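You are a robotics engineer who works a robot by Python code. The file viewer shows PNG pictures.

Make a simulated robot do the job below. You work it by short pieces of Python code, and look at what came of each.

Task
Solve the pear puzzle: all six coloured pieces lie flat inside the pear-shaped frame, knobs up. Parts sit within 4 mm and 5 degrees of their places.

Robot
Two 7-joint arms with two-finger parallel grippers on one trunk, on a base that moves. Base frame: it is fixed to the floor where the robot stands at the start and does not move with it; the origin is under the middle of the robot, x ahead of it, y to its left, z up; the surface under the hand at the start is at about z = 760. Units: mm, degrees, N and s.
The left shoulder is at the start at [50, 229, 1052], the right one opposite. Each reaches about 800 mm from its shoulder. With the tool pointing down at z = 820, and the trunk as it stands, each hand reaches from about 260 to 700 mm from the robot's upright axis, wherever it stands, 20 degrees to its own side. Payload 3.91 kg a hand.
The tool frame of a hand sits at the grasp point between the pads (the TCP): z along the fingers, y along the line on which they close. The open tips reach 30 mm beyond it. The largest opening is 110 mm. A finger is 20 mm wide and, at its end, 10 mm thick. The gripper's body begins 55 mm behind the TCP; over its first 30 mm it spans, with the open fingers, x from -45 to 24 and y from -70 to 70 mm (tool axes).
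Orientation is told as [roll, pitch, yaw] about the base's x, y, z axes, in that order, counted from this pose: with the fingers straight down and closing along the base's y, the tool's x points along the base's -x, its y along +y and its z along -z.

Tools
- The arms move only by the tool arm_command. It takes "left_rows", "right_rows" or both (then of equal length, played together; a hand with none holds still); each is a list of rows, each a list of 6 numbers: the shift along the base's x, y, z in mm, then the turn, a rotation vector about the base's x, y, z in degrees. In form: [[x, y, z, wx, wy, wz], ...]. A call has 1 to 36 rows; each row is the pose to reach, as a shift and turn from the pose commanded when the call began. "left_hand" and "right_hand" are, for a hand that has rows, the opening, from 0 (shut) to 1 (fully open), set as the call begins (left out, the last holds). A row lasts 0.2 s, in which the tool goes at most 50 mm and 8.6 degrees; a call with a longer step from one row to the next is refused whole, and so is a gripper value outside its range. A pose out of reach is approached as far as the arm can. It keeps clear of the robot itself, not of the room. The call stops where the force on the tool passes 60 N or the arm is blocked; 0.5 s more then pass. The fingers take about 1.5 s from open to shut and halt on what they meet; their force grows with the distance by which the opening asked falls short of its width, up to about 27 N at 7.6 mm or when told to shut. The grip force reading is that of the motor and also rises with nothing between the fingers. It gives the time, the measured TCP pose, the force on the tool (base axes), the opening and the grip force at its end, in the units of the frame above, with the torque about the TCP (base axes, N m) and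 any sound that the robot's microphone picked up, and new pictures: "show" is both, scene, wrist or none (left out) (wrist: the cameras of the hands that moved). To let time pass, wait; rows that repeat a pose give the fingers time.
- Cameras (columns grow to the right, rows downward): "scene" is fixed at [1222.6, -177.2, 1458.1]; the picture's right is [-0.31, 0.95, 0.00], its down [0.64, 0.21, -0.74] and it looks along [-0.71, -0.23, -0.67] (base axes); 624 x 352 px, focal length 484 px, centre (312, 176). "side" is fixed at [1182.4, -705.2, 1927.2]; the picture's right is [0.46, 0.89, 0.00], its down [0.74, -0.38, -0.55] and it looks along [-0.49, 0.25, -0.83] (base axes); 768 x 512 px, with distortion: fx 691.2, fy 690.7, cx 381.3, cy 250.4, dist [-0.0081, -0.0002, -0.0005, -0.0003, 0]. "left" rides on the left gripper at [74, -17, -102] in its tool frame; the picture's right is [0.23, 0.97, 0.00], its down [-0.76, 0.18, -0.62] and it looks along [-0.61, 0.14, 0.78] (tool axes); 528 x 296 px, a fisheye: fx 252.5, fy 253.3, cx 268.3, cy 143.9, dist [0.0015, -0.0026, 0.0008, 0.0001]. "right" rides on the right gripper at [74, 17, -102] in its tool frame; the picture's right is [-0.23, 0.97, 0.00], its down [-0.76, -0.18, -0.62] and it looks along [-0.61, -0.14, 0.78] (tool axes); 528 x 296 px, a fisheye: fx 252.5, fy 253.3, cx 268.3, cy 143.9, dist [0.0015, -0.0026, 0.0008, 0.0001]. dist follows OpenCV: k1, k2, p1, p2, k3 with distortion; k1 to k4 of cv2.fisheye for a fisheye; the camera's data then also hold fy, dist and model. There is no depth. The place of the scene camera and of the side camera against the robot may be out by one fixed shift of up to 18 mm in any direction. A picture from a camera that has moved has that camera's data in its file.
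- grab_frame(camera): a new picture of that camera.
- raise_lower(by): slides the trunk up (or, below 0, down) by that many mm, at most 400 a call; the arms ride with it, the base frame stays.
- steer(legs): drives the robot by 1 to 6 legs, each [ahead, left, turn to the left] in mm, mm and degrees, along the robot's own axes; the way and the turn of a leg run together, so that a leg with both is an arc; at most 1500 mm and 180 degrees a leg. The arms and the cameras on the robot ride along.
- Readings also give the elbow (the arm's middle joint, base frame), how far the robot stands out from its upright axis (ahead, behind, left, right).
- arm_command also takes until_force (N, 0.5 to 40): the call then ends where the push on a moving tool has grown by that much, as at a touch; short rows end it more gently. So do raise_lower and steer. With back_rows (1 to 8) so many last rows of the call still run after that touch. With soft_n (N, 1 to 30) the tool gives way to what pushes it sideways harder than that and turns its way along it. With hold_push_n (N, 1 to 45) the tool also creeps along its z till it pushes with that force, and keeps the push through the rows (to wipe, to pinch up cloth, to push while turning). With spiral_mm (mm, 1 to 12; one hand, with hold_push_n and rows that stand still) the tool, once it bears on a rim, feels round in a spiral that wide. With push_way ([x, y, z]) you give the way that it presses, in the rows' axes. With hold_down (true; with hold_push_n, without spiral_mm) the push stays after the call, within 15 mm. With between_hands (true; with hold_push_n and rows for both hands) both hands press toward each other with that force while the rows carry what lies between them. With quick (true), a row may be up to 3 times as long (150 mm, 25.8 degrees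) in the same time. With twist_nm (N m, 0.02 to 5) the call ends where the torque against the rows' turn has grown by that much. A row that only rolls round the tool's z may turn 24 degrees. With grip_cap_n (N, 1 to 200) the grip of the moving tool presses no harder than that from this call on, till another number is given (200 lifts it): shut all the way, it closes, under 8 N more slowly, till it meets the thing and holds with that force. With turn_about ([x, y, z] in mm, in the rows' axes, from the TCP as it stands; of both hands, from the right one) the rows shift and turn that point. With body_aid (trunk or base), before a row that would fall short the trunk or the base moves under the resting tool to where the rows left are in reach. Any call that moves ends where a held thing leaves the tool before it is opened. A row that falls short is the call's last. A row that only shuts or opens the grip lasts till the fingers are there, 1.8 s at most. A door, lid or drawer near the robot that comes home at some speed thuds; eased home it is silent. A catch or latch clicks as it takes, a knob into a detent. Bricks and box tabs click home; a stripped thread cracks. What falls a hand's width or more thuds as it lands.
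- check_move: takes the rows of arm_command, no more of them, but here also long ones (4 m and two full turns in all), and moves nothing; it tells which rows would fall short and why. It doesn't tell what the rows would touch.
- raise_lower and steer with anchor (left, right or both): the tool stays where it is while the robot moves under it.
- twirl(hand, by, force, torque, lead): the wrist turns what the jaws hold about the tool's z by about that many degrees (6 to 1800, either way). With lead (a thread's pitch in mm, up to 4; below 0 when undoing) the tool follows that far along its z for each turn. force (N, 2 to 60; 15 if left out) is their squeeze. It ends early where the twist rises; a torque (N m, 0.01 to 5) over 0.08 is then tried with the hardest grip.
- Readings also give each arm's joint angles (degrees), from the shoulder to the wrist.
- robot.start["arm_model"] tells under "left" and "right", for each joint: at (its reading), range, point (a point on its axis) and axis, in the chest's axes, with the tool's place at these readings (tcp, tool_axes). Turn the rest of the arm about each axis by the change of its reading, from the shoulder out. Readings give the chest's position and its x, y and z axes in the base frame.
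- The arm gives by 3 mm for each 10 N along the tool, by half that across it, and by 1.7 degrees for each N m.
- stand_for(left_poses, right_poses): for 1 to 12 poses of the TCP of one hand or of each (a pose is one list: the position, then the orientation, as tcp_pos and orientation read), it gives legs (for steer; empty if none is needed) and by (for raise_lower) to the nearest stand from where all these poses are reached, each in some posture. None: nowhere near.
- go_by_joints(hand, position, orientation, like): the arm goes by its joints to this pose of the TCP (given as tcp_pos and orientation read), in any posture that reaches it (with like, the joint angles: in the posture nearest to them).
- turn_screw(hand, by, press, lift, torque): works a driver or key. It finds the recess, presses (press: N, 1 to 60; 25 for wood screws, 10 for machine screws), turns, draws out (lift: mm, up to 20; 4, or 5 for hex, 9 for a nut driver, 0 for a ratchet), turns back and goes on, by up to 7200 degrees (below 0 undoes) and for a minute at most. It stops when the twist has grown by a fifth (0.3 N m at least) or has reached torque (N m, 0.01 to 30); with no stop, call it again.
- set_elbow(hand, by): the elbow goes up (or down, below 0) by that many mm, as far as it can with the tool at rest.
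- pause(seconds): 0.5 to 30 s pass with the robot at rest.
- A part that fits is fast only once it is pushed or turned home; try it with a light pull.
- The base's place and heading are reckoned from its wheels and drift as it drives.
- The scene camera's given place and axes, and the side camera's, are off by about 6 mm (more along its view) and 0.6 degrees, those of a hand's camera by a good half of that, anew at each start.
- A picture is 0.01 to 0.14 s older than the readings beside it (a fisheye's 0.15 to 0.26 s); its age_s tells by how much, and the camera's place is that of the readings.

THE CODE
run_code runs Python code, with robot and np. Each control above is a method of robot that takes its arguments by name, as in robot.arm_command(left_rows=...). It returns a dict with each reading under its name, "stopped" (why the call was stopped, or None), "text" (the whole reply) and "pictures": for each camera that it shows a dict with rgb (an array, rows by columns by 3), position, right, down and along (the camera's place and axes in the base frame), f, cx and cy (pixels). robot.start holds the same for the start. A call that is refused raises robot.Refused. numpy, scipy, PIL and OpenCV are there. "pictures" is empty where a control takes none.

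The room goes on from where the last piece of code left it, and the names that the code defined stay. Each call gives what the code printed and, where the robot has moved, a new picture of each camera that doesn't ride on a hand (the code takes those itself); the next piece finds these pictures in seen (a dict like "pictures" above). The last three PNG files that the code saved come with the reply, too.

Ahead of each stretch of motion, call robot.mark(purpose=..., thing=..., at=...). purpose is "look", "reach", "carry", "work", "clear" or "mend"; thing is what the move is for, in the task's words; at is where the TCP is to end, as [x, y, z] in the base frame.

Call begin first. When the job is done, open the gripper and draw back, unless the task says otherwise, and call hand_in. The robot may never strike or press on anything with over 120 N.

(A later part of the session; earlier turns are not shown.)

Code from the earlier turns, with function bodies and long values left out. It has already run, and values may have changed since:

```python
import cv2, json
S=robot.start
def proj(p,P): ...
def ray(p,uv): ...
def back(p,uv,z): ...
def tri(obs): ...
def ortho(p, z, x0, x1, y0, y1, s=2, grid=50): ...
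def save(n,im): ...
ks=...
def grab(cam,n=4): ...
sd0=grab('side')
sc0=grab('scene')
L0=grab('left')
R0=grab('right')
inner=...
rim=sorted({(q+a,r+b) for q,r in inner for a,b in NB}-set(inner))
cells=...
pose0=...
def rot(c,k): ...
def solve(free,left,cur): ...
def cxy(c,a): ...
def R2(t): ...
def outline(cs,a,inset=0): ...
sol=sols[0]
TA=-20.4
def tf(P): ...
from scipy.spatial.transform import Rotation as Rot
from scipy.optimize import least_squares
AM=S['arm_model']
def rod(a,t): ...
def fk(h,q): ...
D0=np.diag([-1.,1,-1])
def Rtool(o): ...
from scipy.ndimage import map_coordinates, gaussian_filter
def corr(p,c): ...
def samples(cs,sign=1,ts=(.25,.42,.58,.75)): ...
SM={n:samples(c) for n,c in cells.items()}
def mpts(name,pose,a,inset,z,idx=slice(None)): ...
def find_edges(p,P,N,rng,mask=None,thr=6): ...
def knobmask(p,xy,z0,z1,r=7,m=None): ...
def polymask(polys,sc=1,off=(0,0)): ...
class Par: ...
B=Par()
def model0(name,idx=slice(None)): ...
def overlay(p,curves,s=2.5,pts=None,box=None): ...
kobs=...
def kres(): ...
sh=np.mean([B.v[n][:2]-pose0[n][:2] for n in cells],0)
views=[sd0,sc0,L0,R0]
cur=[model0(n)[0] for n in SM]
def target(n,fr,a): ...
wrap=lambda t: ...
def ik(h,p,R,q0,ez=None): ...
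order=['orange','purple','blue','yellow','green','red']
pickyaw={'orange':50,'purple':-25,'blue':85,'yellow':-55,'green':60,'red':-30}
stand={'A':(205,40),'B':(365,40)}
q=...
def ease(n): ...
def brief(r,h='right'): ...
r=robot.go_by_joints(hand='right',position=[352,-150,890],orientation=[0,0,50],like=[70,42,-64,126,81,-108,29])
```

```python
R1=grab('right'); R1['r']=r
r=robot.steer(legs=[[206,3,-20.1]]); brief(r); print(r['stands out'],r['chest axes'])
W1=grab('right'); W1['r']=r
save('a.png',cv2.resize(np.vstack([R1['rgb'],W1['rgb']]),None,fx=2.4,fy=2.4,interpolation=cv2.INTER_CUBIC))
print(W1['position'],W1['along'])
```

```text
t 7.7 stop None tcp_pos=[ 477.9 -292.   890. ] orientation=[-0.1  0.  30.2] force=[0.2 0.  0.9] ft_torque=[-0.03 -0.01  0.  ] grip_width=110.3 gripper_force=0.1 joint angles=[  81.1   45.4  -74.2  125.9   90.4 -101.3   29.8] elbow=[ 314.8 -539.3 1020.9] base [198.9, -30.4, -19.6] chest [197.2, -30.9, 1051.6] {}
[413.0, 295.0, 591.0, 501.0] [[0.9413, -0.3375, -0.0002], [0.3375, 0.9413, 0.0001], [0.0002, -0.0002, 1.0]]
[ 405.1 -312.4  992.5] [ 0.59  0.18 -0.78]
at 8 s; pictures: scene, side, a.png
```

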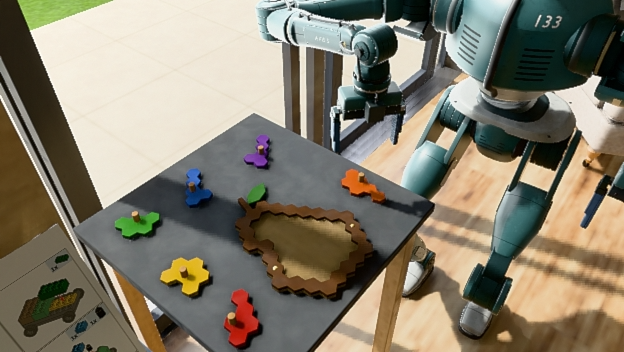

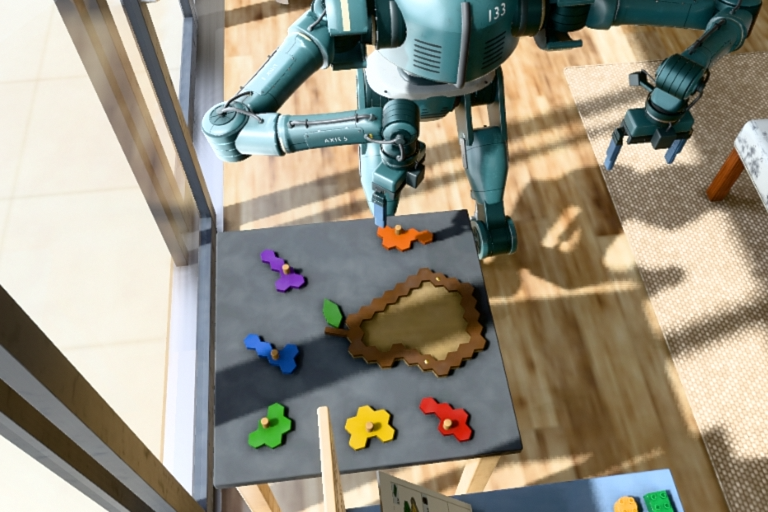

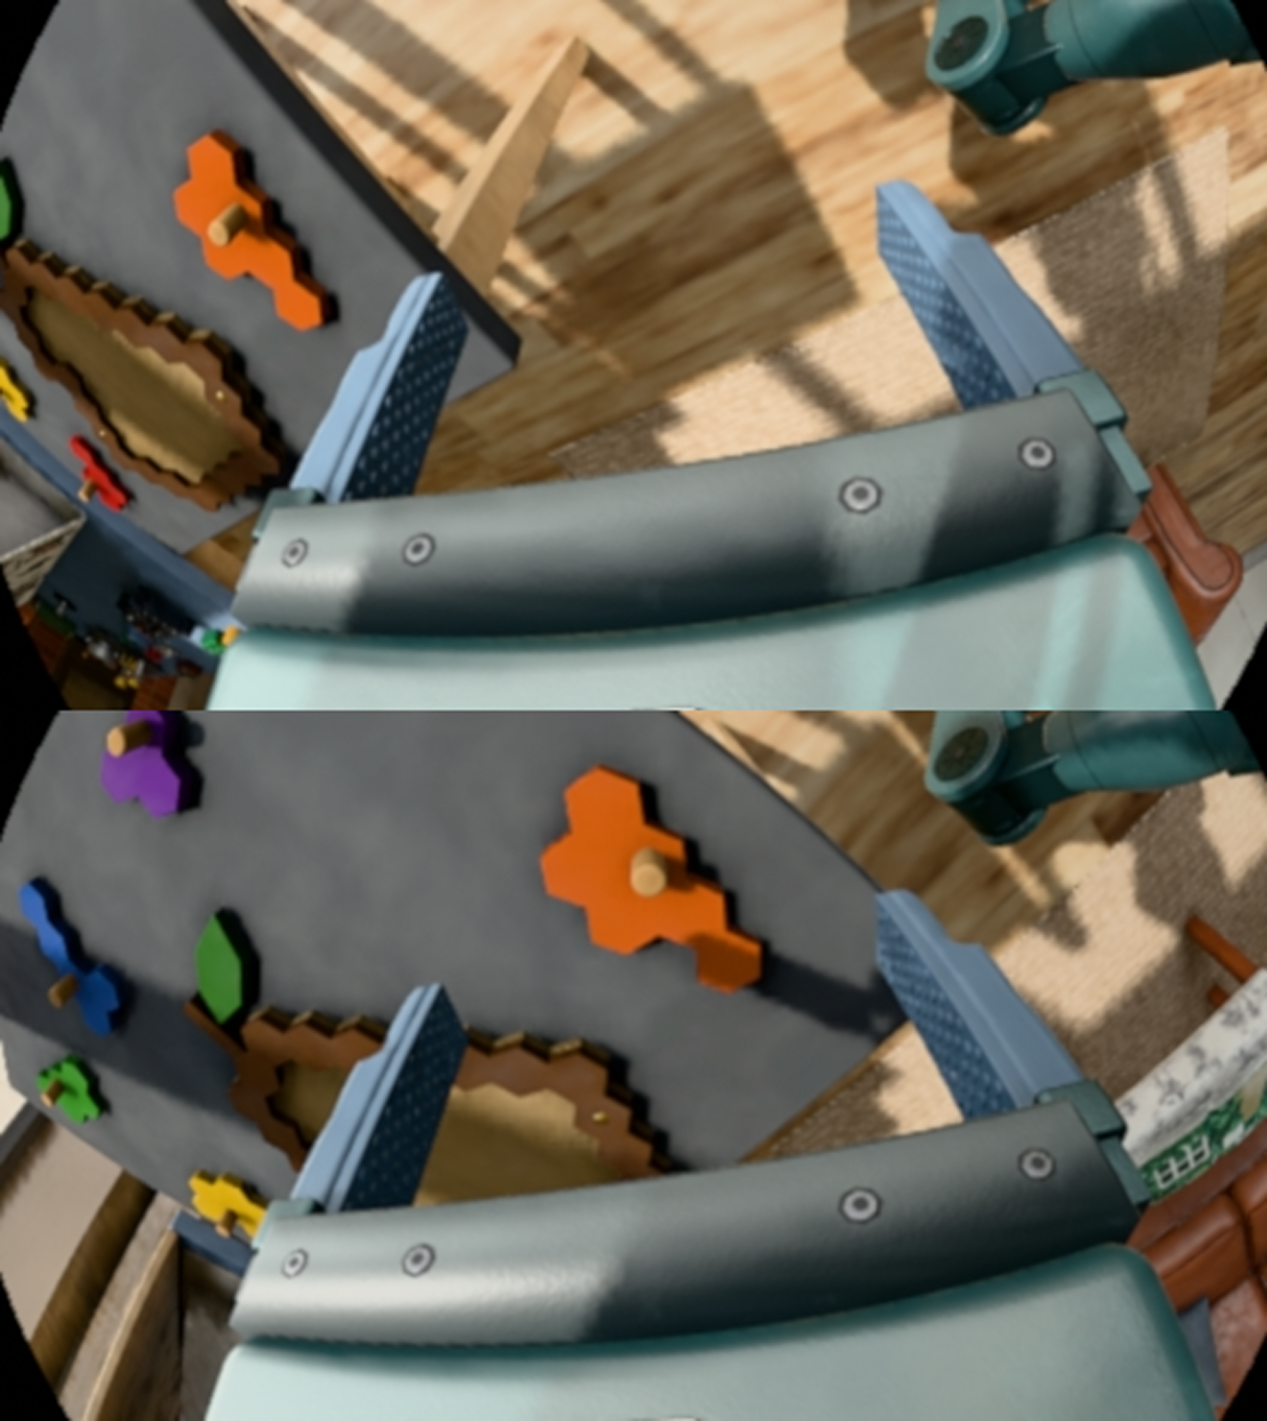

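```python
def tool_of(r,h='right'): return np.array(r[h+'_tcp_pos']),Rtool(r[h+'_orientation'])
# nominal hand camera in the tool frame
def camintool(p):
    t,R=tool_of(p['r']); q=dict(p); q['position']=R.T@(p['position']-t)
    for k in('right','down','along'): q[k]=R.T@p[k]
    return q
R0['r']=S
for p in(R0,R1,W1): q=camintool(p); print(q['position'],np.round(q['along'],4)*100)
CT=camintool(R0); CT['position']=np.mean([camintool(p)['position'] for p in(R0,R1,W1)],0)
def to_world(q,s):
    if s is None: return q
    q=dict(q); R=np.eye(3); R[:2,:2]=R2(s[2]); c=np.array([650,-400,0.])
    q['position']=R@(q['position']-c)+c+[s[0],s[1],0]
    for k in('right','down','along'): q[k]=R@q[k]
    return q
def w2b(pose,st):
    s=B.v[st]; c=np.array([650,-400.]); return np.r_[R2(-s[2])@(np.asarray(pose[:2])-c-s[:2])+c,pose[2]-s[2]]
def cam(p):
    c=B.v[p['cam']]+(B.v[p['id']] if 'id' in p else 0)
    return to_world(corr(p,c),B.v[p['st']] if p.get('st') else None)
bodymask=polymask([[(225,600),(262,488),(420,488),(700,455),(960,408),(1060,370),(1110,375),(1267,710),(150,710)]],2.4)
yy,xx=np.mgrid[:296,:528]; bodymask[np.hypot(xx-268.3,yy-143.9)>272]=1
def fingermask(w):
    m=bodymask.copy(); q=corr(CT,B.v['right'])
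    for sg in(-1,1):
        for (z0,t0,x0),(z1,t1,x1) in [((31,9,9),(8,12,11)),((12,17,12),(-50,17,13))]:
            P=[[x*xx_,sg*(w/2-.5+y*t),z] for z,t,xx_ in((z0,t0,x0),(z1,t1,x1)) for x in(-1,1) for y in(0,1)]
            h=cv2.convexHull(np.int32(np.round(proj(q,P)))); cv2.fillConvexPoly(m,h,1); cv2.polylines(m,[h],True,1,5)
    return m
def shape(k): return k.split('_')[0]
def ztop(k): return B.v['zp'][0]+(B.v['dzf'][0] if k in('fin','fout') else B.v['dzi'][0] if k.endswith('_in') else 0)
def model(k,idx=slice(None),dz=0):
    v=B.v
    if k in('fin','fout'): return mpts(k,v['frame'],v['a'][0],v['fins'][0] if k=='fin' else v['fouts'][0],ztop(k)+dz,idx)
    return mpts(shape(k),v[k],v['a'][0],v['ins'][0],ztop(k)+dz,idx)
B.add('dzi',4,2); B.add('fouts',0,.5); B.add('A',[0,0,0],[10,10,1.5]); B.p['a'][:]=28; B.sg['a'][:]=.3
state={n:n for n in cells}; views=[]
def addview(p,st=None,held=None):
    p['st']=st; p['objs']=[k for n,k in state.items() if n!=held]+['fin','fout']
    if p['cam']=='right':
        p['id']='v%d'%len(views); B.add(p['id'],np.zeros(6),[.3,.3,.3,.08,.08,.08]); p['mask']=fingermask(p['r']['right_grip_width'])
    views.append(p)
def detect(p,rng):
    q=cam(p); m=p.get('mask',np.zeros(p['rgb'].shape[:2],np.uint8)).copy(); p['obs']=[]
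    for k in p['objs']:
        if shape(k) in cells: knobmask(q,B.v[k],ztop(k),ztop(k)+B.v['hk'][0]+1,7,m)
    filled=set()
    for k in p['objs']:
        if k.endswith('_in'):
            o,kk=sol[shape(k)]; filled|={(rot(c,kk)[0]+o[0],rot(c,kk)[1]+o[1]) for c in cells[shape(k)]}
    fr=B.v['frame']; allc=inner+rim; CC=cxy(allc,B.v['a'][0])@R2(fr[2]).T+fr[:2]; occ=np.array([c in filled or c in rim for c in allc])
    for k in p['objs']:
        P,N=model(k); e,nn,ok=find_edges(q,P,N,rng,m,4); d=q['position']-P; ok&=((d*N).sum(1)/d[:,2]<0.02)
        if k=='fin' or k.endswith('_in'):
            j=np.linalg.norm((P+N*10)[:,None,:2]-CC,axis=2).argmin(1); ok&=~occ[j]
        if ok.sum()>2: p['obs'].append((k,np.where(ok)[0],e[ok],nn[ok]))
def vres(p):
    q=cam(p); return np.concatenate([[]]+[((proj(q,model(k,i)[0])-e)*nn).sum(1) for k,i,e,nn in p['obs']])
tips=[([0,-55,30],(np.array([453.5,301])+.5)/2.4-.5),([0,55,30],(np.array([879,219.5])+.5)/2.4-.5)]
def tipres(): q=corr(CT,B.v['right']); return np.concatenate([proj(q,P)-u for P,u in tips])
def fullfit(rngs=(1.5,),show=True):
    for rng in rngs:
        for p in views: detect(p,rng)
        r=B.solve(list(B.v),lambda:np.concatenate([vres(p) for p in views]+[kres()*.5,tipres()*.5]))
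    if show:
        print([(p.get('id',p['cam']),len(vres(p)),round(float(np.median(abs(vres(p)))),2)) for p in views],'tips',tipres())
        for k in B.v:
            if k[0]!='v' and k not in('side','scene','left'): print(k,B.v[k],B.sd[k])
for p in(sd0,sc0,L0,R0,R1): addview(p)
addview(W1,'A')
for k,u in {'orange':(648,879),'purple':(117,741),'blue':(58,995),'green':(48,1095)}.items(): print(k,proj(cam(W1),[*B.v[k][:2],789.4])-((np.array(u)-[0,710]+.5)/2.4-.5))
print(tipres())
def showv(p,s=2.4,box=None):
    q=cam(p); q['rgb']=p['rgb'].copy()
    if 'mask' in p: q['rgb'][p['mask']>0]//=2
    return overlay(q,[model(k)[0] for k in p['objs']],s,np.concatenate([o[2] for o in p['obs']]) if p.get('obs') else None,box)
save('a.png',np.vstack([showv(R1),showv(W1)]))
```

```text
[  74.8   17.4 -101.3] [-60.64 -14.19  78.24]
[  73.65   17.24 -102.36] [-60.62 -13.99  78.29]
[  73.18   18.81 -102.53] [-60.6  -13.97  78.31]
orange [-3.41  1.65]
purple [-2.67  1.1 ]
blue [-3.22  2.03]
green [-2.37  2.55]
[ 1.61 -0.92 -4.33 -1.22]
at 8 s; pictures: a.png
```

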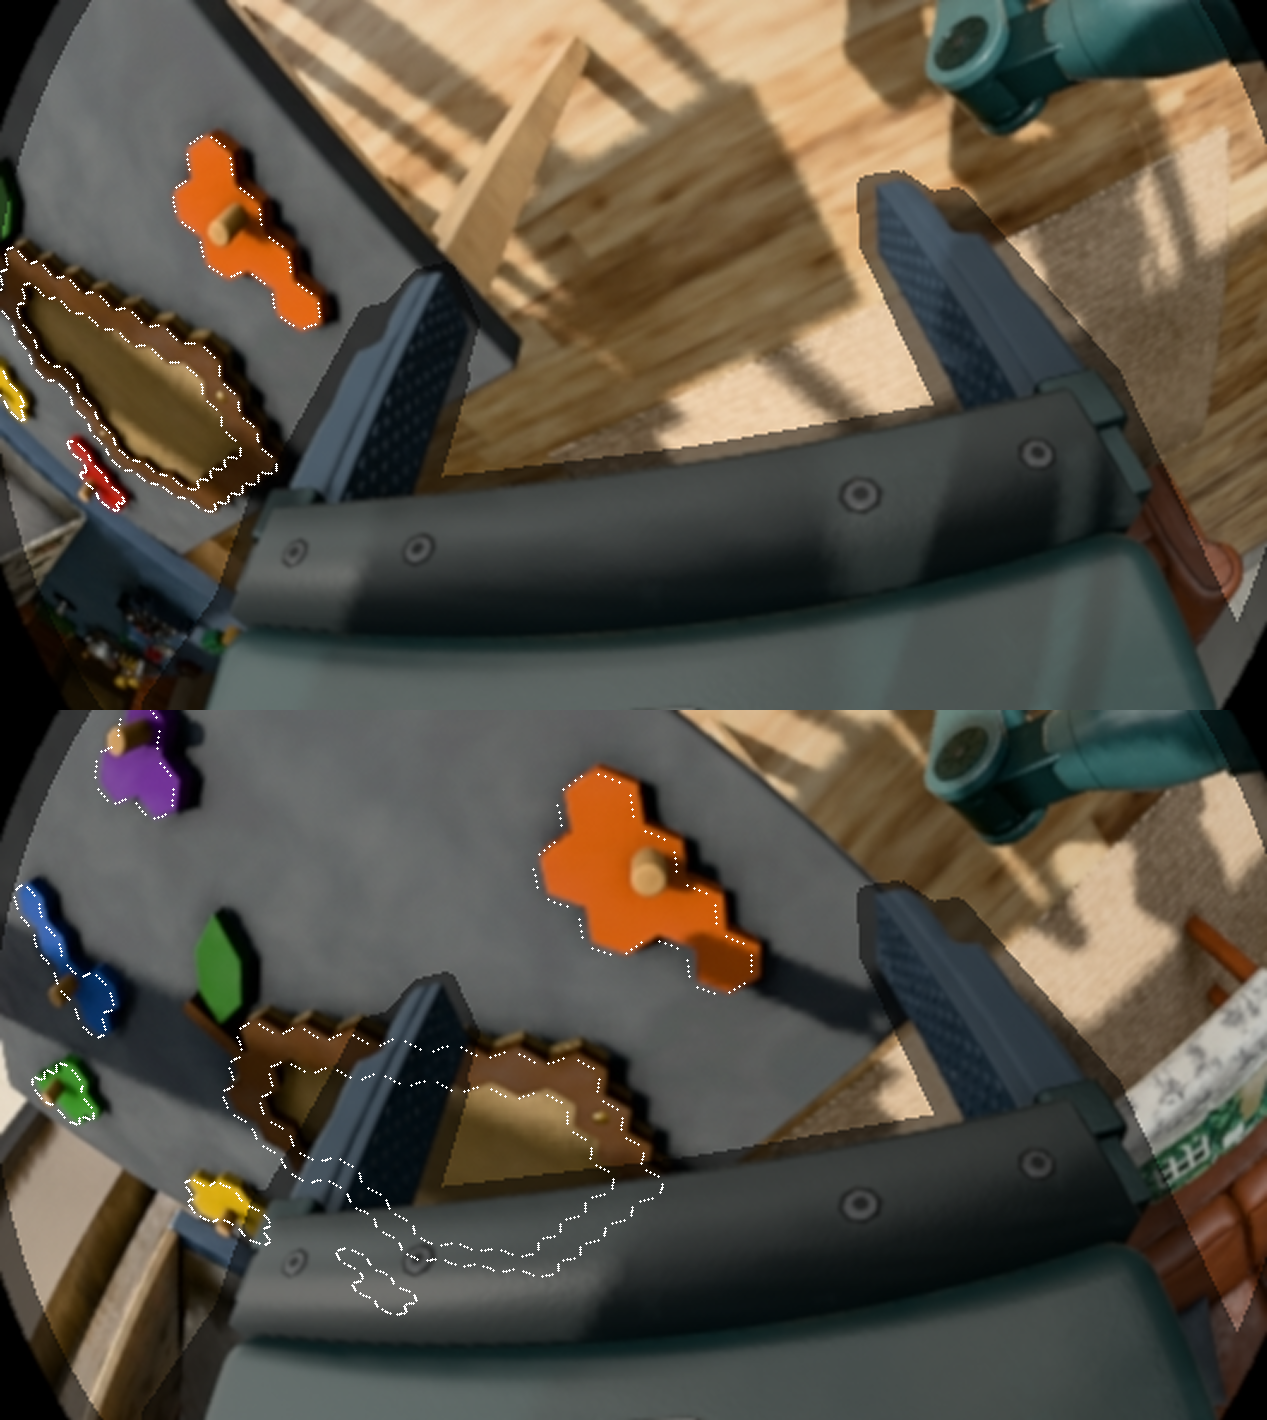

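```python
import time
W1b=grab('right',1); print(W1b['position'],W1['position'])
for k,u in {'orange':(648,879),'purple':(117,741),'blue':(58,995),'green':(48,1095)}.items(): kobs.append((W1,k,(np.array(u)-[0,710]+.5)/2.4-.5))
def kres(): 
    Q={}
    for p,k,u in kobs:
        if id(p) not in Q: Q[id(p)]=cam(p)
    return np.concatenate([proj(Q[id(p)],[*B.v[k][:2],B.v['zp'][0]+B.v['hk'][0]])-u for p,k,u in kobs])
B.solve(['A'],kres,2)
t0=time.time(); fullfit((2.5,1.5)); print(time.time()-t0)
print(w2b(B.v['orange'],'A'))
save('a.png',np.vstack([showv(R1),showv(W1)]))
```

```text
[ 405.1 -312.4  992.5] [ 405.1 -312.4  992.5]
[('side', 417, 0.1), ('scene', 402, 0.11), ('left', 228, 0.08), ('v3', 129, 0.15), ('v4', 239, 0.09), ('v5', 218, 0.14)] tips [ 0.2   0.21 -5.49 -0.22]
orange [ 485.58 -292.77   53.72] [1.32 0.79 0.19]
purple [ 467.56 -528.36   19.18] [1.36 1.14 0.24]
blue [ 623.69 -617.61   27.61] [1.84 1.54 0.26]
green [ 732.11 -680.79    2.28] [2.19 1.83 0.4 ]
yellow [ 819.6  -528.45   48.37] [2.34 1.64 0.33]
red [ 876.85 -409.79   40.94] [2.47 1.58 0.32]
frame [ 597.65 -294.85   39.19] [1.65 0.96 0.14]
a [27.95] [0.1]
ins [0.41] [0.08]
fins [0.19] [0.13]
zp [770.04] [1.8]
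dzf [3.98] [0.18]
right [-0.91 -1.66  0.02 -0.27 -0.5  -0.02] [0.7  0.53 1.45 0.07 0.1  0.11]
hk [17.93] [0.64]
dzi [4.] [2.]
fouts [-0.16] [0.15]
A [ 2.15 -2.97 -0.08] [0.66 0.73 0.11]
4.106070041656494
[ 483.27 -290.05   53.81]
at 8 s; pictures: a.png
```

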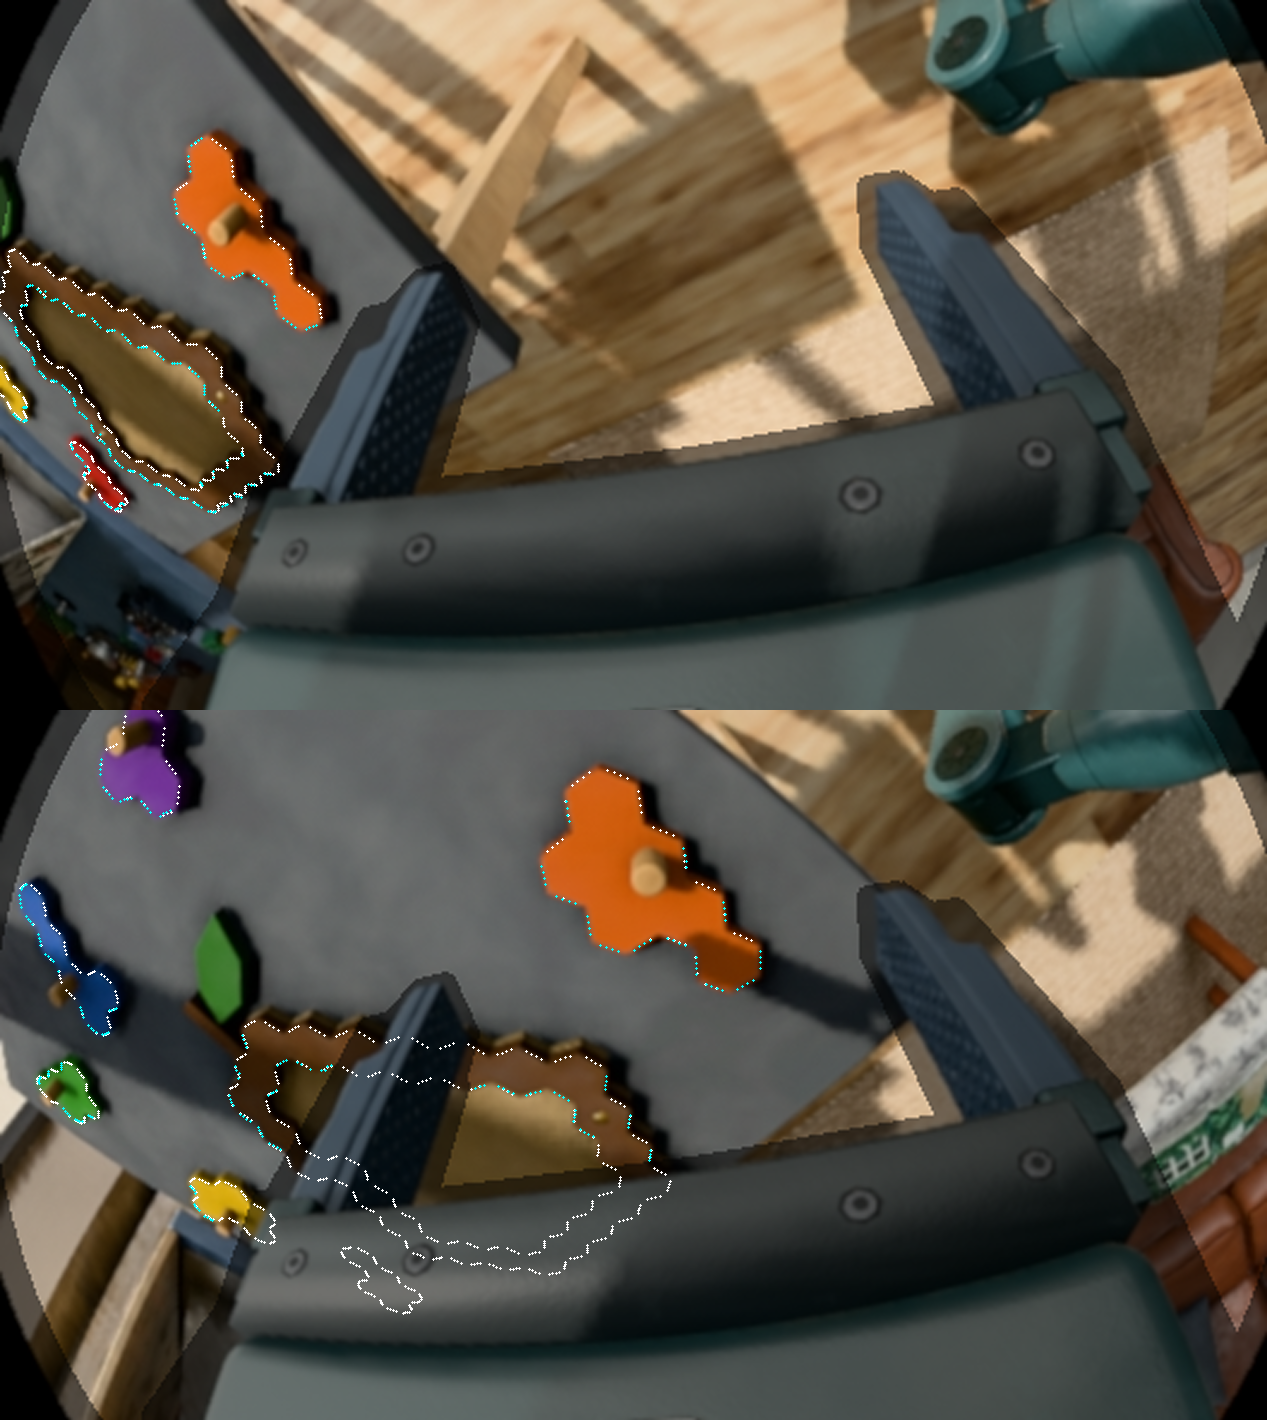

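```python
B.add('tw',[55.5,30],[1.5,.7])
def tipres(): q=corr(CT,B.v['right']); w,z=B.v['tw']; return np.concatenate([proj(q,[0,np.sign(P[1])*w,z])-u for P,u in tips])
CT['position']=np.array([74.,17,-102])
B.solve(['tw'],tipres,5); fullfit(show=False); print(B.v['tw'],B.v['right'],tipres(),B.v['zp'])
last=r
def rows_to(way,step=32,astep=7.5,nmin=2):
    # way: list of (x,y,z,yaw), yaw unwrapped against the present one
    p0,R0_=tool_of(last); y0=last['right_orientation'][2]
    W=np.array([[*p0,y0]]+[list(w) for w in way],float)
    for _ in range(3 if len(way)>1 else 0):
        seg=np.diff(W,axis=0); L=np.linalg.norm(seg[:,:3],axis=1)+1e-9; f=np.minimum(.25,14/L)[:,None]
        Q=np.stack([W[:-1]+seg*f,W[1:]-seg*f],1).reshape(-1,4); W=np.r_[W[:1],Q[1:-1],W[-1:]]
    seg=np.diff(W,axis=0); c=np.r_[0,np.cumsum(np.maximum(np.linalg.norm(seg[:,:3]*[1,1,1.8],axis=1)/step,abs(seg[:,3])/(astep/1.25)))+1e-9]
    n=min(36,max(nmin,int(np.ceil(c[-1])))); s=ease(n); P=np.stack([np.interp(s*c[-1],c,W[:,i]) for i in range(4)],1)
    o=np.array(last['right_orientation'])
    return [[*map(float,w[:3]-p0),*map(float,Rot.from_matrix(Rtool([o[0]*(1-u),o[1]*(1-u),w[3]])@R0_.T).as_rotvec(degrees=True))] for w,u in zip(P,s)]
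def go(way,step=32,astep=8.2,nmin=2,**kw):
    global last
    last=robot.arm_command(right_rows=rows_to(way,step,astep,nmin),**kw); brief(last); return last
def look(held=None,n=2,add=True):
    p=grab('right',n); p['r']=last; p['st']=ST
    if add: addview(p,ST,held)
    return p
ST='A'
k=w2b(B.v['orange'],ST); print(k)
robot.mark(purpose='reach',thing='orange piece',at=[float(k[0]),float(k[1]),803])
go([(k[0],k[1],828,30)],nmin=6,right_hand=.3,show='wrist')
p=last['pictures']['right']; p['r']=last; print(camintool(p)['position'])
W2=look(); print(camintool(W2)['position'])
save('a.png',showv(W2))
```

```text
[56.61 29.92] [-1.55 -1.7   0.15 -0.28 -0.52  0.  ] [ 0.09  0.75 -0.53 -0.6 ] [769.82]
[ 483.6  -290.67   53.77]
t 9.4 stop None tcp_pos=[ 486.2 -291.7  827.8] orientation=[ 0.   0.1 30.1] force=[-0.2  0.3  0.2] ft_torque=[0.   0.04 0.  ] grip_width=32.8 gripper_force=0.0 joint angles=[ 74.1  45.2 -79.2 124.4  80.4 -95.9  27.8] elbow=[ 305.6 -532.2  992. ] base [199.1, -33.1, -19.6] chest [197.7, -30.9, 1051.6] {}
[  74.87   19.71 -104.17]
[  74.87   19.71 -104.17]
at 9 s; pictures: scene, side, a.png
```

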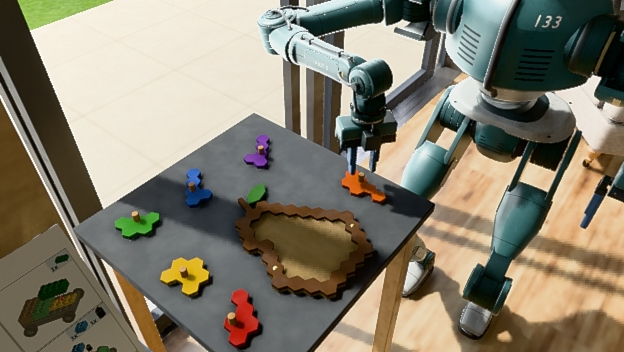

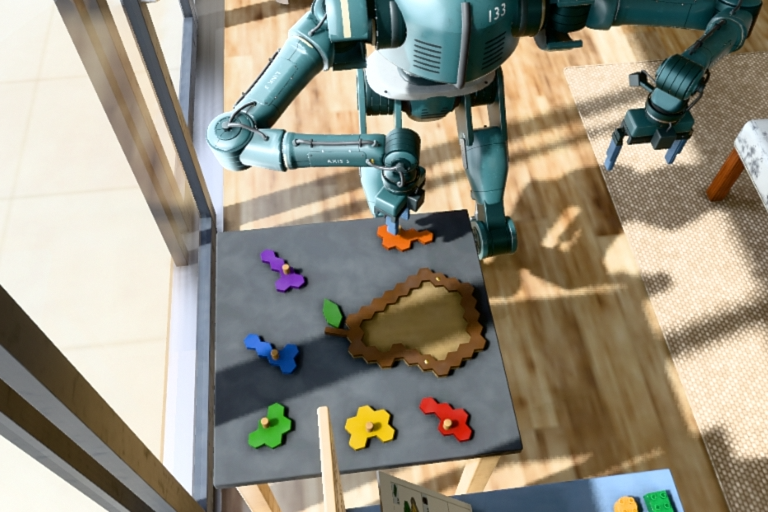

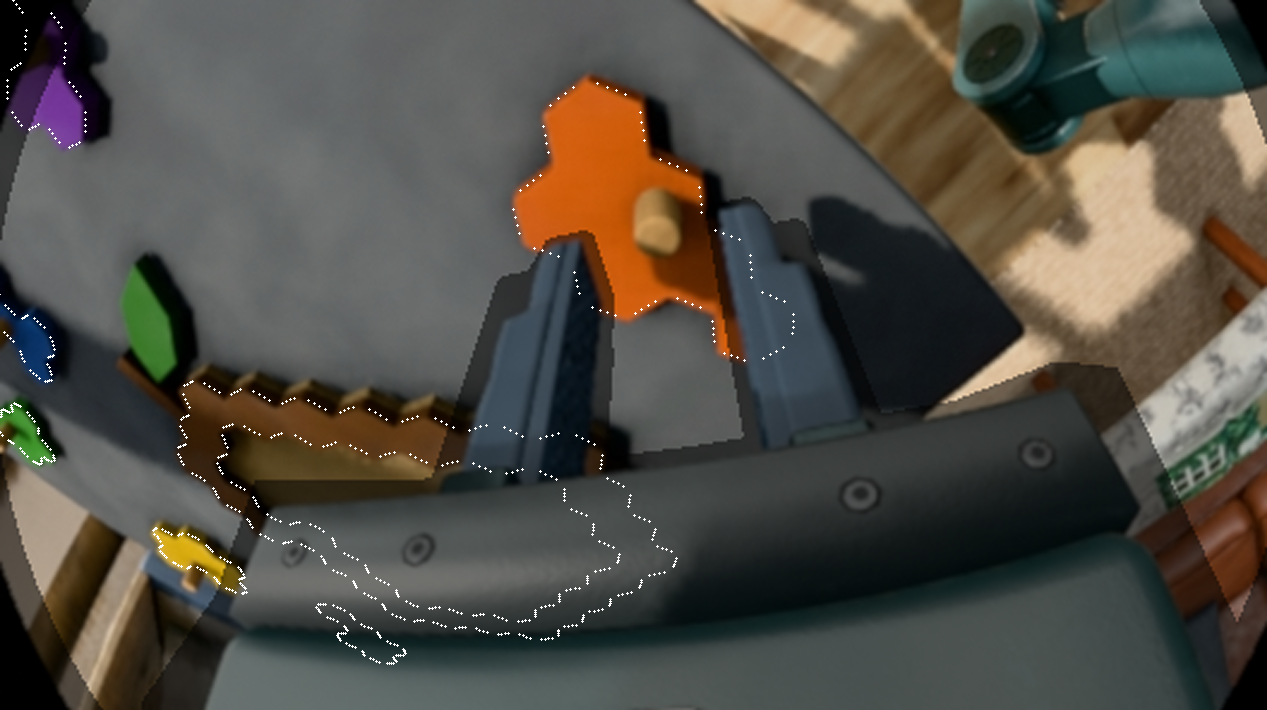

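```python
for p in views:
    if 'id' in p: B.sg[p['id']][:]=[1,1,1,.12,.12,.12]
def addview(p,st=None,held=None):
    p['st']=st; p['objs']=[k for n,k in state.items() if n!=held]+['fin','fout']
    if p['cam']=='right':
        p['id']='v%d'%len(views); B.add(p['id'],np.zeros(6),[1,1,1,.12,.12,.12]); p['mask']=fingermask(p['r']['right_grip_width'])
    views.append(p)
fullfit((2.5,1.5))
def vtool(p):
    q=cam(p); c=corr(CT,B.v['right']); A=np.array([q['right'],q['down'],q['along']]).T; Ac=np.array([c['right'],c['down'],c['along']]).T
    R=A@Ac.T; return q['position']-R@c['position'],R
def rpy(R): return Rot.from_matrix(R@D0).as_euler('xyz',degrees=True)
def report(p):
    t,R=vtool(p); o=rpy(R); 
    if p['st']: b=w2b([t[0],t[1],o[2]],p['st']); t=np.r_[b[:2],t[2]]; o[2]=b[2]
    tr,Rr=tool_of(p['r']); f=fk('right',p['r']['right_joint angles'])[0]
    print(p['id'],'vis',t,o,'read',tr,p['r']['right_orientation'],'camder',p['position']-Rr@CT['position'],'fk',np.array(p['r']['chest axes']).T@f+p['r']['chest position'],B.v[p['id']])
for p in views[3:]: report(p)
t,R=vtool(W2); print('knob in tool',R.T@(np.r_[B.v['orange'][:2],B.v['zp']]-t))
save('a.png',cv2.resize(W2['rgb'][20:160,200:350],None,fx=8,fy=8,interpolation=cv2.INTER_CUBIC))
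```

```text
[('side', 417, 0.1), ('scene', 401, 0.11), ('left', 228, 0.08), ('v3', 129, 0.15), ('v4', 237, 0.09), ('v5', 218, 0.14), ('v6', 135, 0.16)] tips [ 0.18  0.59 -0.34 -0.55]
orange [ 485.35 -293.22   53.68] [1.39 0.97 0.19]
purple [ 467.49 -528.43   19.23] [1.55 1.31 0.25]
blue [ 623.28 -617.41   27.61] [2.06 1.7  0.26]
green [ 731.49 -680.43    2.3 ] [2.45 2.   0.41]
yellow [ 818.8  -528.45   48.38] [2.55 1.78 0.34]
red [ 875.87 -409.98   40.95] [2.65 1.73 0.33]
frame [ 597.21 -295.35   39.23] [1.71 1.12 0.16]
a [27.88] [0.11]
ins [0.41] [0.07]
fins [0.17] [0.13]
zp [770.96] [1.88]
dzf [3.85] [0.17]
right [-1.81 -1.53  0.38 -0.23 -0.46 -0.06] [0.55 0.69 1.59 0.08 0.12 0.13]
hk [17.86] [0.64]
dzi [4.] [2.]
fouts [-0.21] [0.15]
A [ 1.89 -3.06 -0.12] [1.15 1.21 0.13]
tw [56.55 29.92] [0.74 0.68]
v3 vis [ 355.32 -444.45 1017.78] [ 0.05 -0.06  0.08] read [ 355.8 -445.  1018.2] [0.0, 0.0, 0.0] camder [ 355.  -444.6 1017.5] fk [ 355.44 -445.63 1016.01] [ 0.    0.29 -0.04 -0.05  0.1  -0.03]
v4 vis [ 351.21 -150.03  890.77] [-0.16  0.03 49.89] read [ 351.6 -150.2  890.3] [-0.2, 0.0, 49.9] camder [ 351.64 -149.78  890.66] fk [ 351.9  -150.93  888.93] [ 0.   -0.25 -0.39 -0.01 -0.08  0.1 ]
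v5 vis [ 477.36 -289.59  891.17] [-0.11  0.   30.24] read [ 477.9 -292.   890. ] [-0.1, 0.0, 30.2] camder [ 477.7  -290.02  890.53] fk [ 477.72 -291.31  889.94] [ 0.48  0.24 -0.62 -0.07 -0.1  -0.06]
v6 vis [ 484.24 -290.15  828.81] [-0.01  0.2  30.24] read [ 486.2 -291.7  827.8] [0.0, 0.1, 30.1] camder [ 484.09 -289.79  829.97] fk [ 484.39 -291.02  828.26] [-0.51 -0.48  0.94  0.09  0.02 -0.01]
knob in tool [ 0.85  0.21 57.85]
at 9 s; pictures: a.png
```

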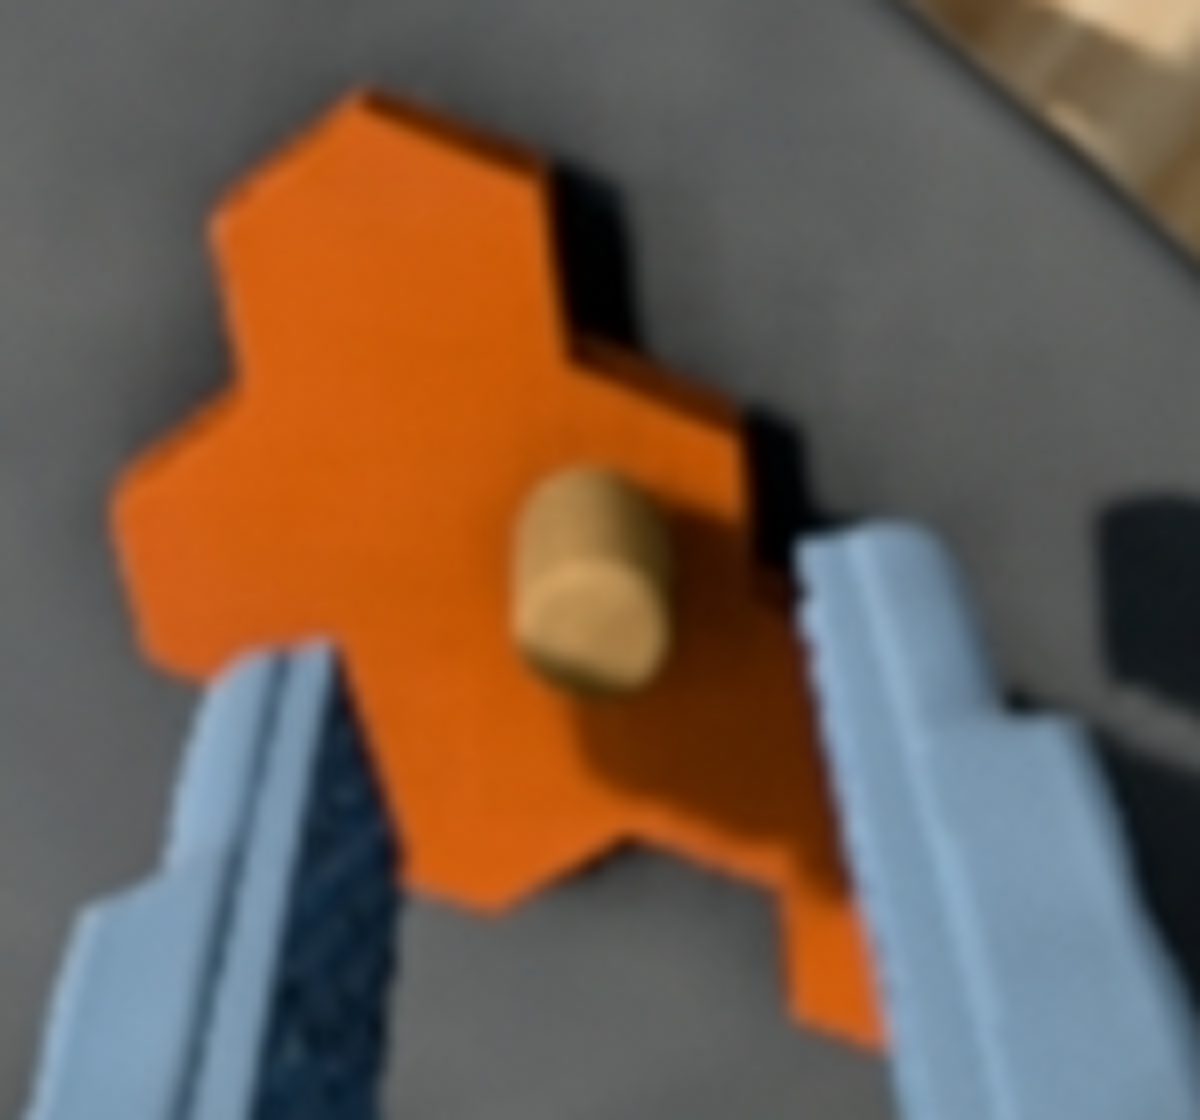

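```python
c=corr(CT,B.v['right'])
print(back(c,(np.array([(333,637),(797,540)])+.5)/8-.5+[200,20],30))
print(back(c,(np.array([(441,272),(879,187),(466,330),(879,252)])+.5)/2.4-.5,30))
q=cam(W2); print(back(q,(np.array([(514,625),(668,625),(591,563),(591,697)])+.5)/8-.5+[200,20],B.v['zp'][0]+18),B.v['orange'])
print(back(q,(np.array([(591,468)])+.5)/8-.5+[200,20],B.v['zp'][0]))
def showz(p,ks_,dzs,box,s):
    q=cam(p); return overlay(q,[model(k,dz=d)[0] for k,d in zip(ks_,dzs)],s,None,box)
save('a.png',showz(R1,['orange','orange','fout','fout','fin','fin'],[0,-8,0,-12,0,-8],(0,40,160,220),8))
```

```text
[[  9.88 -17.49  30.  ]
 [  9.94  17.14  30.  ]]
[[  9.86 -56.11  30.  ]
 [  8.56  57.12  30.  ]
 [ -9.58 -57.05  30.  ]
 [-10.03  56.55  30.  ]]
[[ 486.89 -299.23  788.96]
 [ 483.33 -287.65  788.96]
 [ 479.93 -295.06  788.96]
 [ 491.39 -291.49  788.96]] [ 485.35 -293.22   53.68]
[[ 479.73 -294.93  770.96]]
at 9 s; pictures: a.png
```

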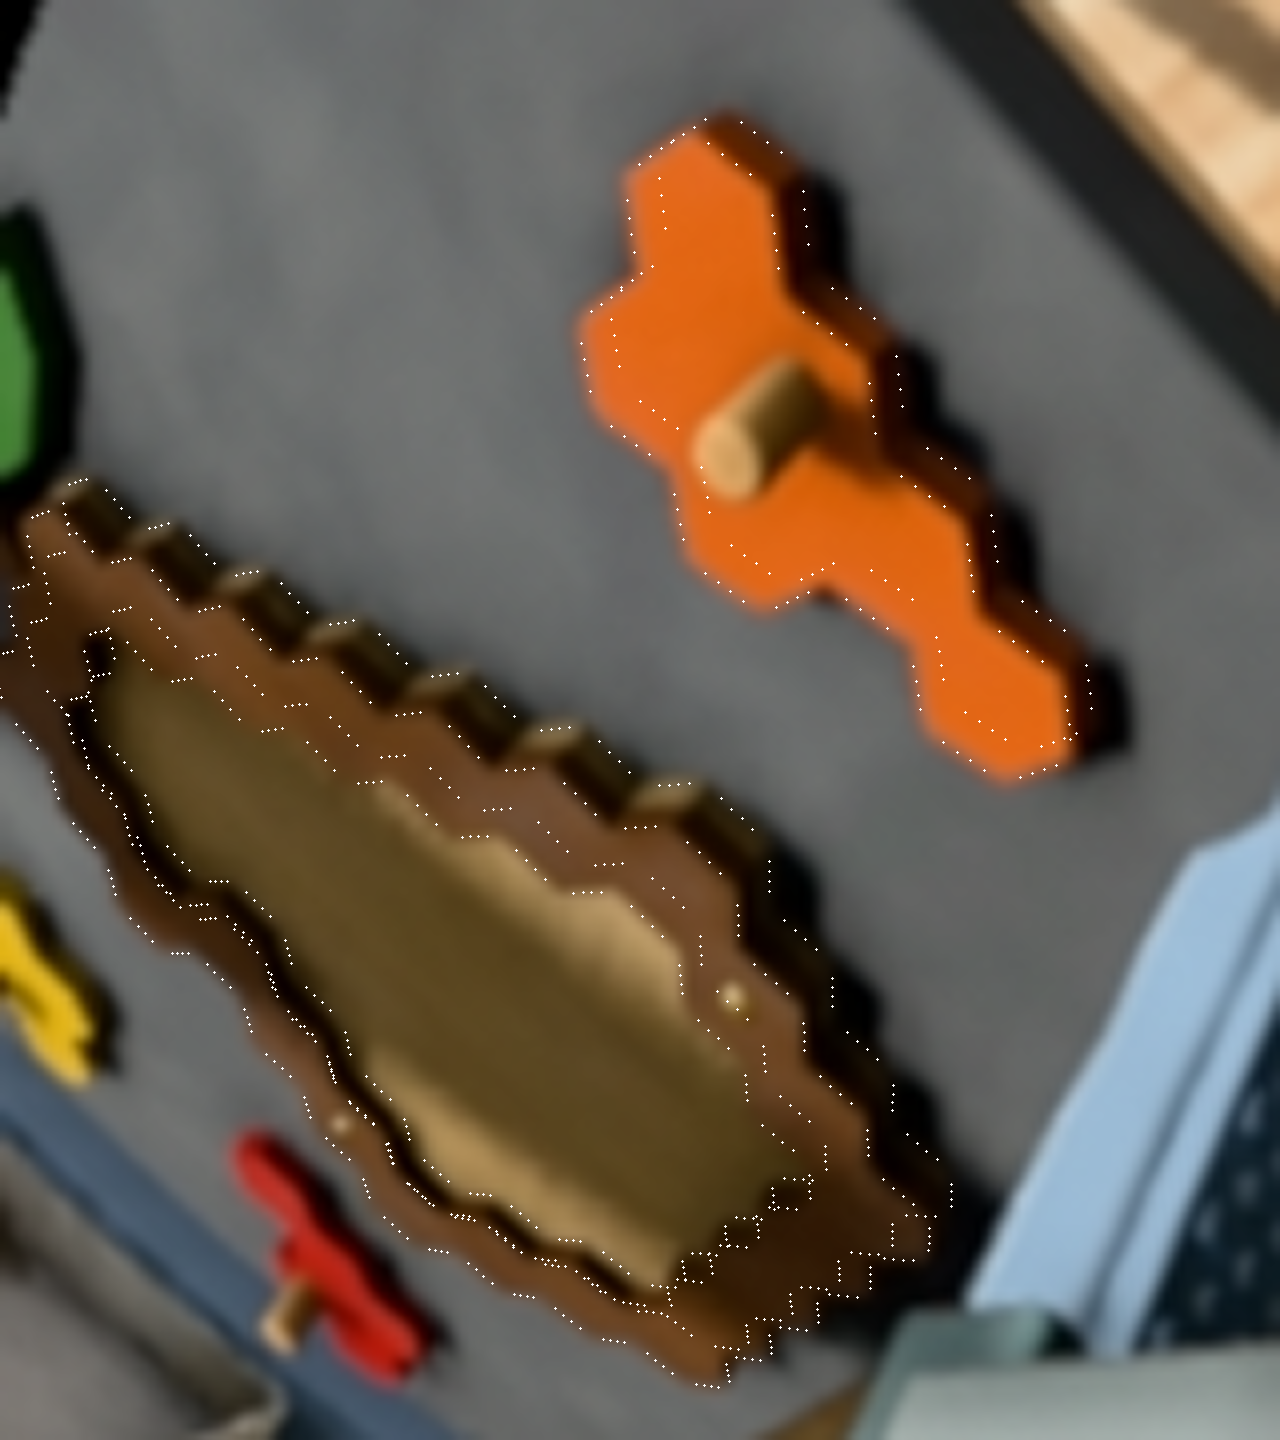

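```python
B.sg['a'][:]=.03; B.v['a'][:]=28; B.p['hk'][:]=18; B.sg['hk'][:]=.3; B.p['dzf'][:]=4; B.sg['dzf'][:]=.1; B.sg['dzi'][:]=.3
fullfit(show=False); print(B.v['zp'],B.v['right'],B.v['tw'])
def setcur(p):
    global cur
    t,R=vtool(p); b=w2b([t[0],t[1],rpy(R)[2]],p['st']); cur=np.array([b[0],b[1],t[2],b[2]]); return cur
def rows_to(way,step=32,astep=8.2,nmin=2):
    W=np.array([list(cur)]+[list(w) for w in way],float)
    for _ in range(3 if len(way)>1 else 0):
        seg=np.diff(W,axis=0); L=np.linalg.norm(seg[:,:3],axis=1)+1e-9; f=np.minimum(.25,14/L)[:,None]
        Q=np.stack([W[:-1]+seg*f,W[1:]-seg*f],1).reshape(-1,4); W=np.r_[W[:1],Q[1:-1],W[-1:]]
    seg=np.diff(W,axis=0); c=np.r_[0,np.cumsum(np.maximum(np.linalg.norm(seg[:,:3]*[1,1,1.8],axis=1)/step,abs(seg[:,3])/(astep/1.25))+1e-9)]
    n=min(36,max(nmin,int(np.ceil(c[-1])))); s=ease(n); P=np.stack([np.interp(s*c[-1],c,W[:,i]) for i in range(4)],1)-cur
    return [[*map(float,w[:3]),0,0,float(w[3])] for w in P]
def go(way,step=32,astep=8.2,nmin=2,**kw):
    global last,cur
    last=robot.arm_command(right_rows=rows_to(way,step,astep,nmin),**kw); brief(last); cur=np.array(way[-1],float); return last
def grip(v,**kw):
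    global last
    last=robot.arm_command(right_rows=[[0]*6],right_hand=v,**kw); brief(last); return last
print(setcur(W2)); k=w2b(B.v['orange'],ST); ZP=B.v['zp'][0]; print(k,ZP)
r=go([(k[0],k[1],ZP+32,cur[3])],nmin=4,until_force=6)
if not r['stopped']:
    grip(0); W3=look(held='orange')
    save('a.png',cv2.resize(W3['rgb'],None,fx=2.8,fy=2.8,interpolation=cv2.INTER_CUBIC))
```

```text
[769.78] [-1.85 -1.56  0.72 -0.23 -0.45 -0.06] [56.44 29.91]
[ 484.24 -290.14  828.58   30.24]
[ 483.74 -290.35   53.78] 769.7752163632313
t 10.8 stop None tcp_pos=[ 482.6 -290.7  800.3] orientation=[ 0.   0.1 30.1] force=[-0.6  0.4  0.5] ft_torque=[ 0.   -0.01  0.01] grip_width=32.8 gripper_force=0.1 joint angles=[ 71.   45.3 -81.4 123.8  76.2 -93.3  27.2] elbow=[ 304.4 -533.1  979.2] base [199.1, -33.1, -19.6] chest [197.7, -30.9, 1051.6] {}
t 11.6 stop None tcp_pos=[ 482.6 -290.6  800.3] orientation=[ 0.   0.1 30.2] force=[ 0.5 -0.2  0.5] ft_torque=[-0.02  0.02  0.02] grip_width=11.8 gripper_force=26.9 joint angles=[ 71.   45.3 -81.4 123.8  76.2 -93.3  27.2] elbow=[ 304.4 -533.1  979.2] base [199.1, -33.1, -19.6] chest [197.7, -30.9, 1051.6] {}
at 12 s; pictures: scene, side, a.png
```

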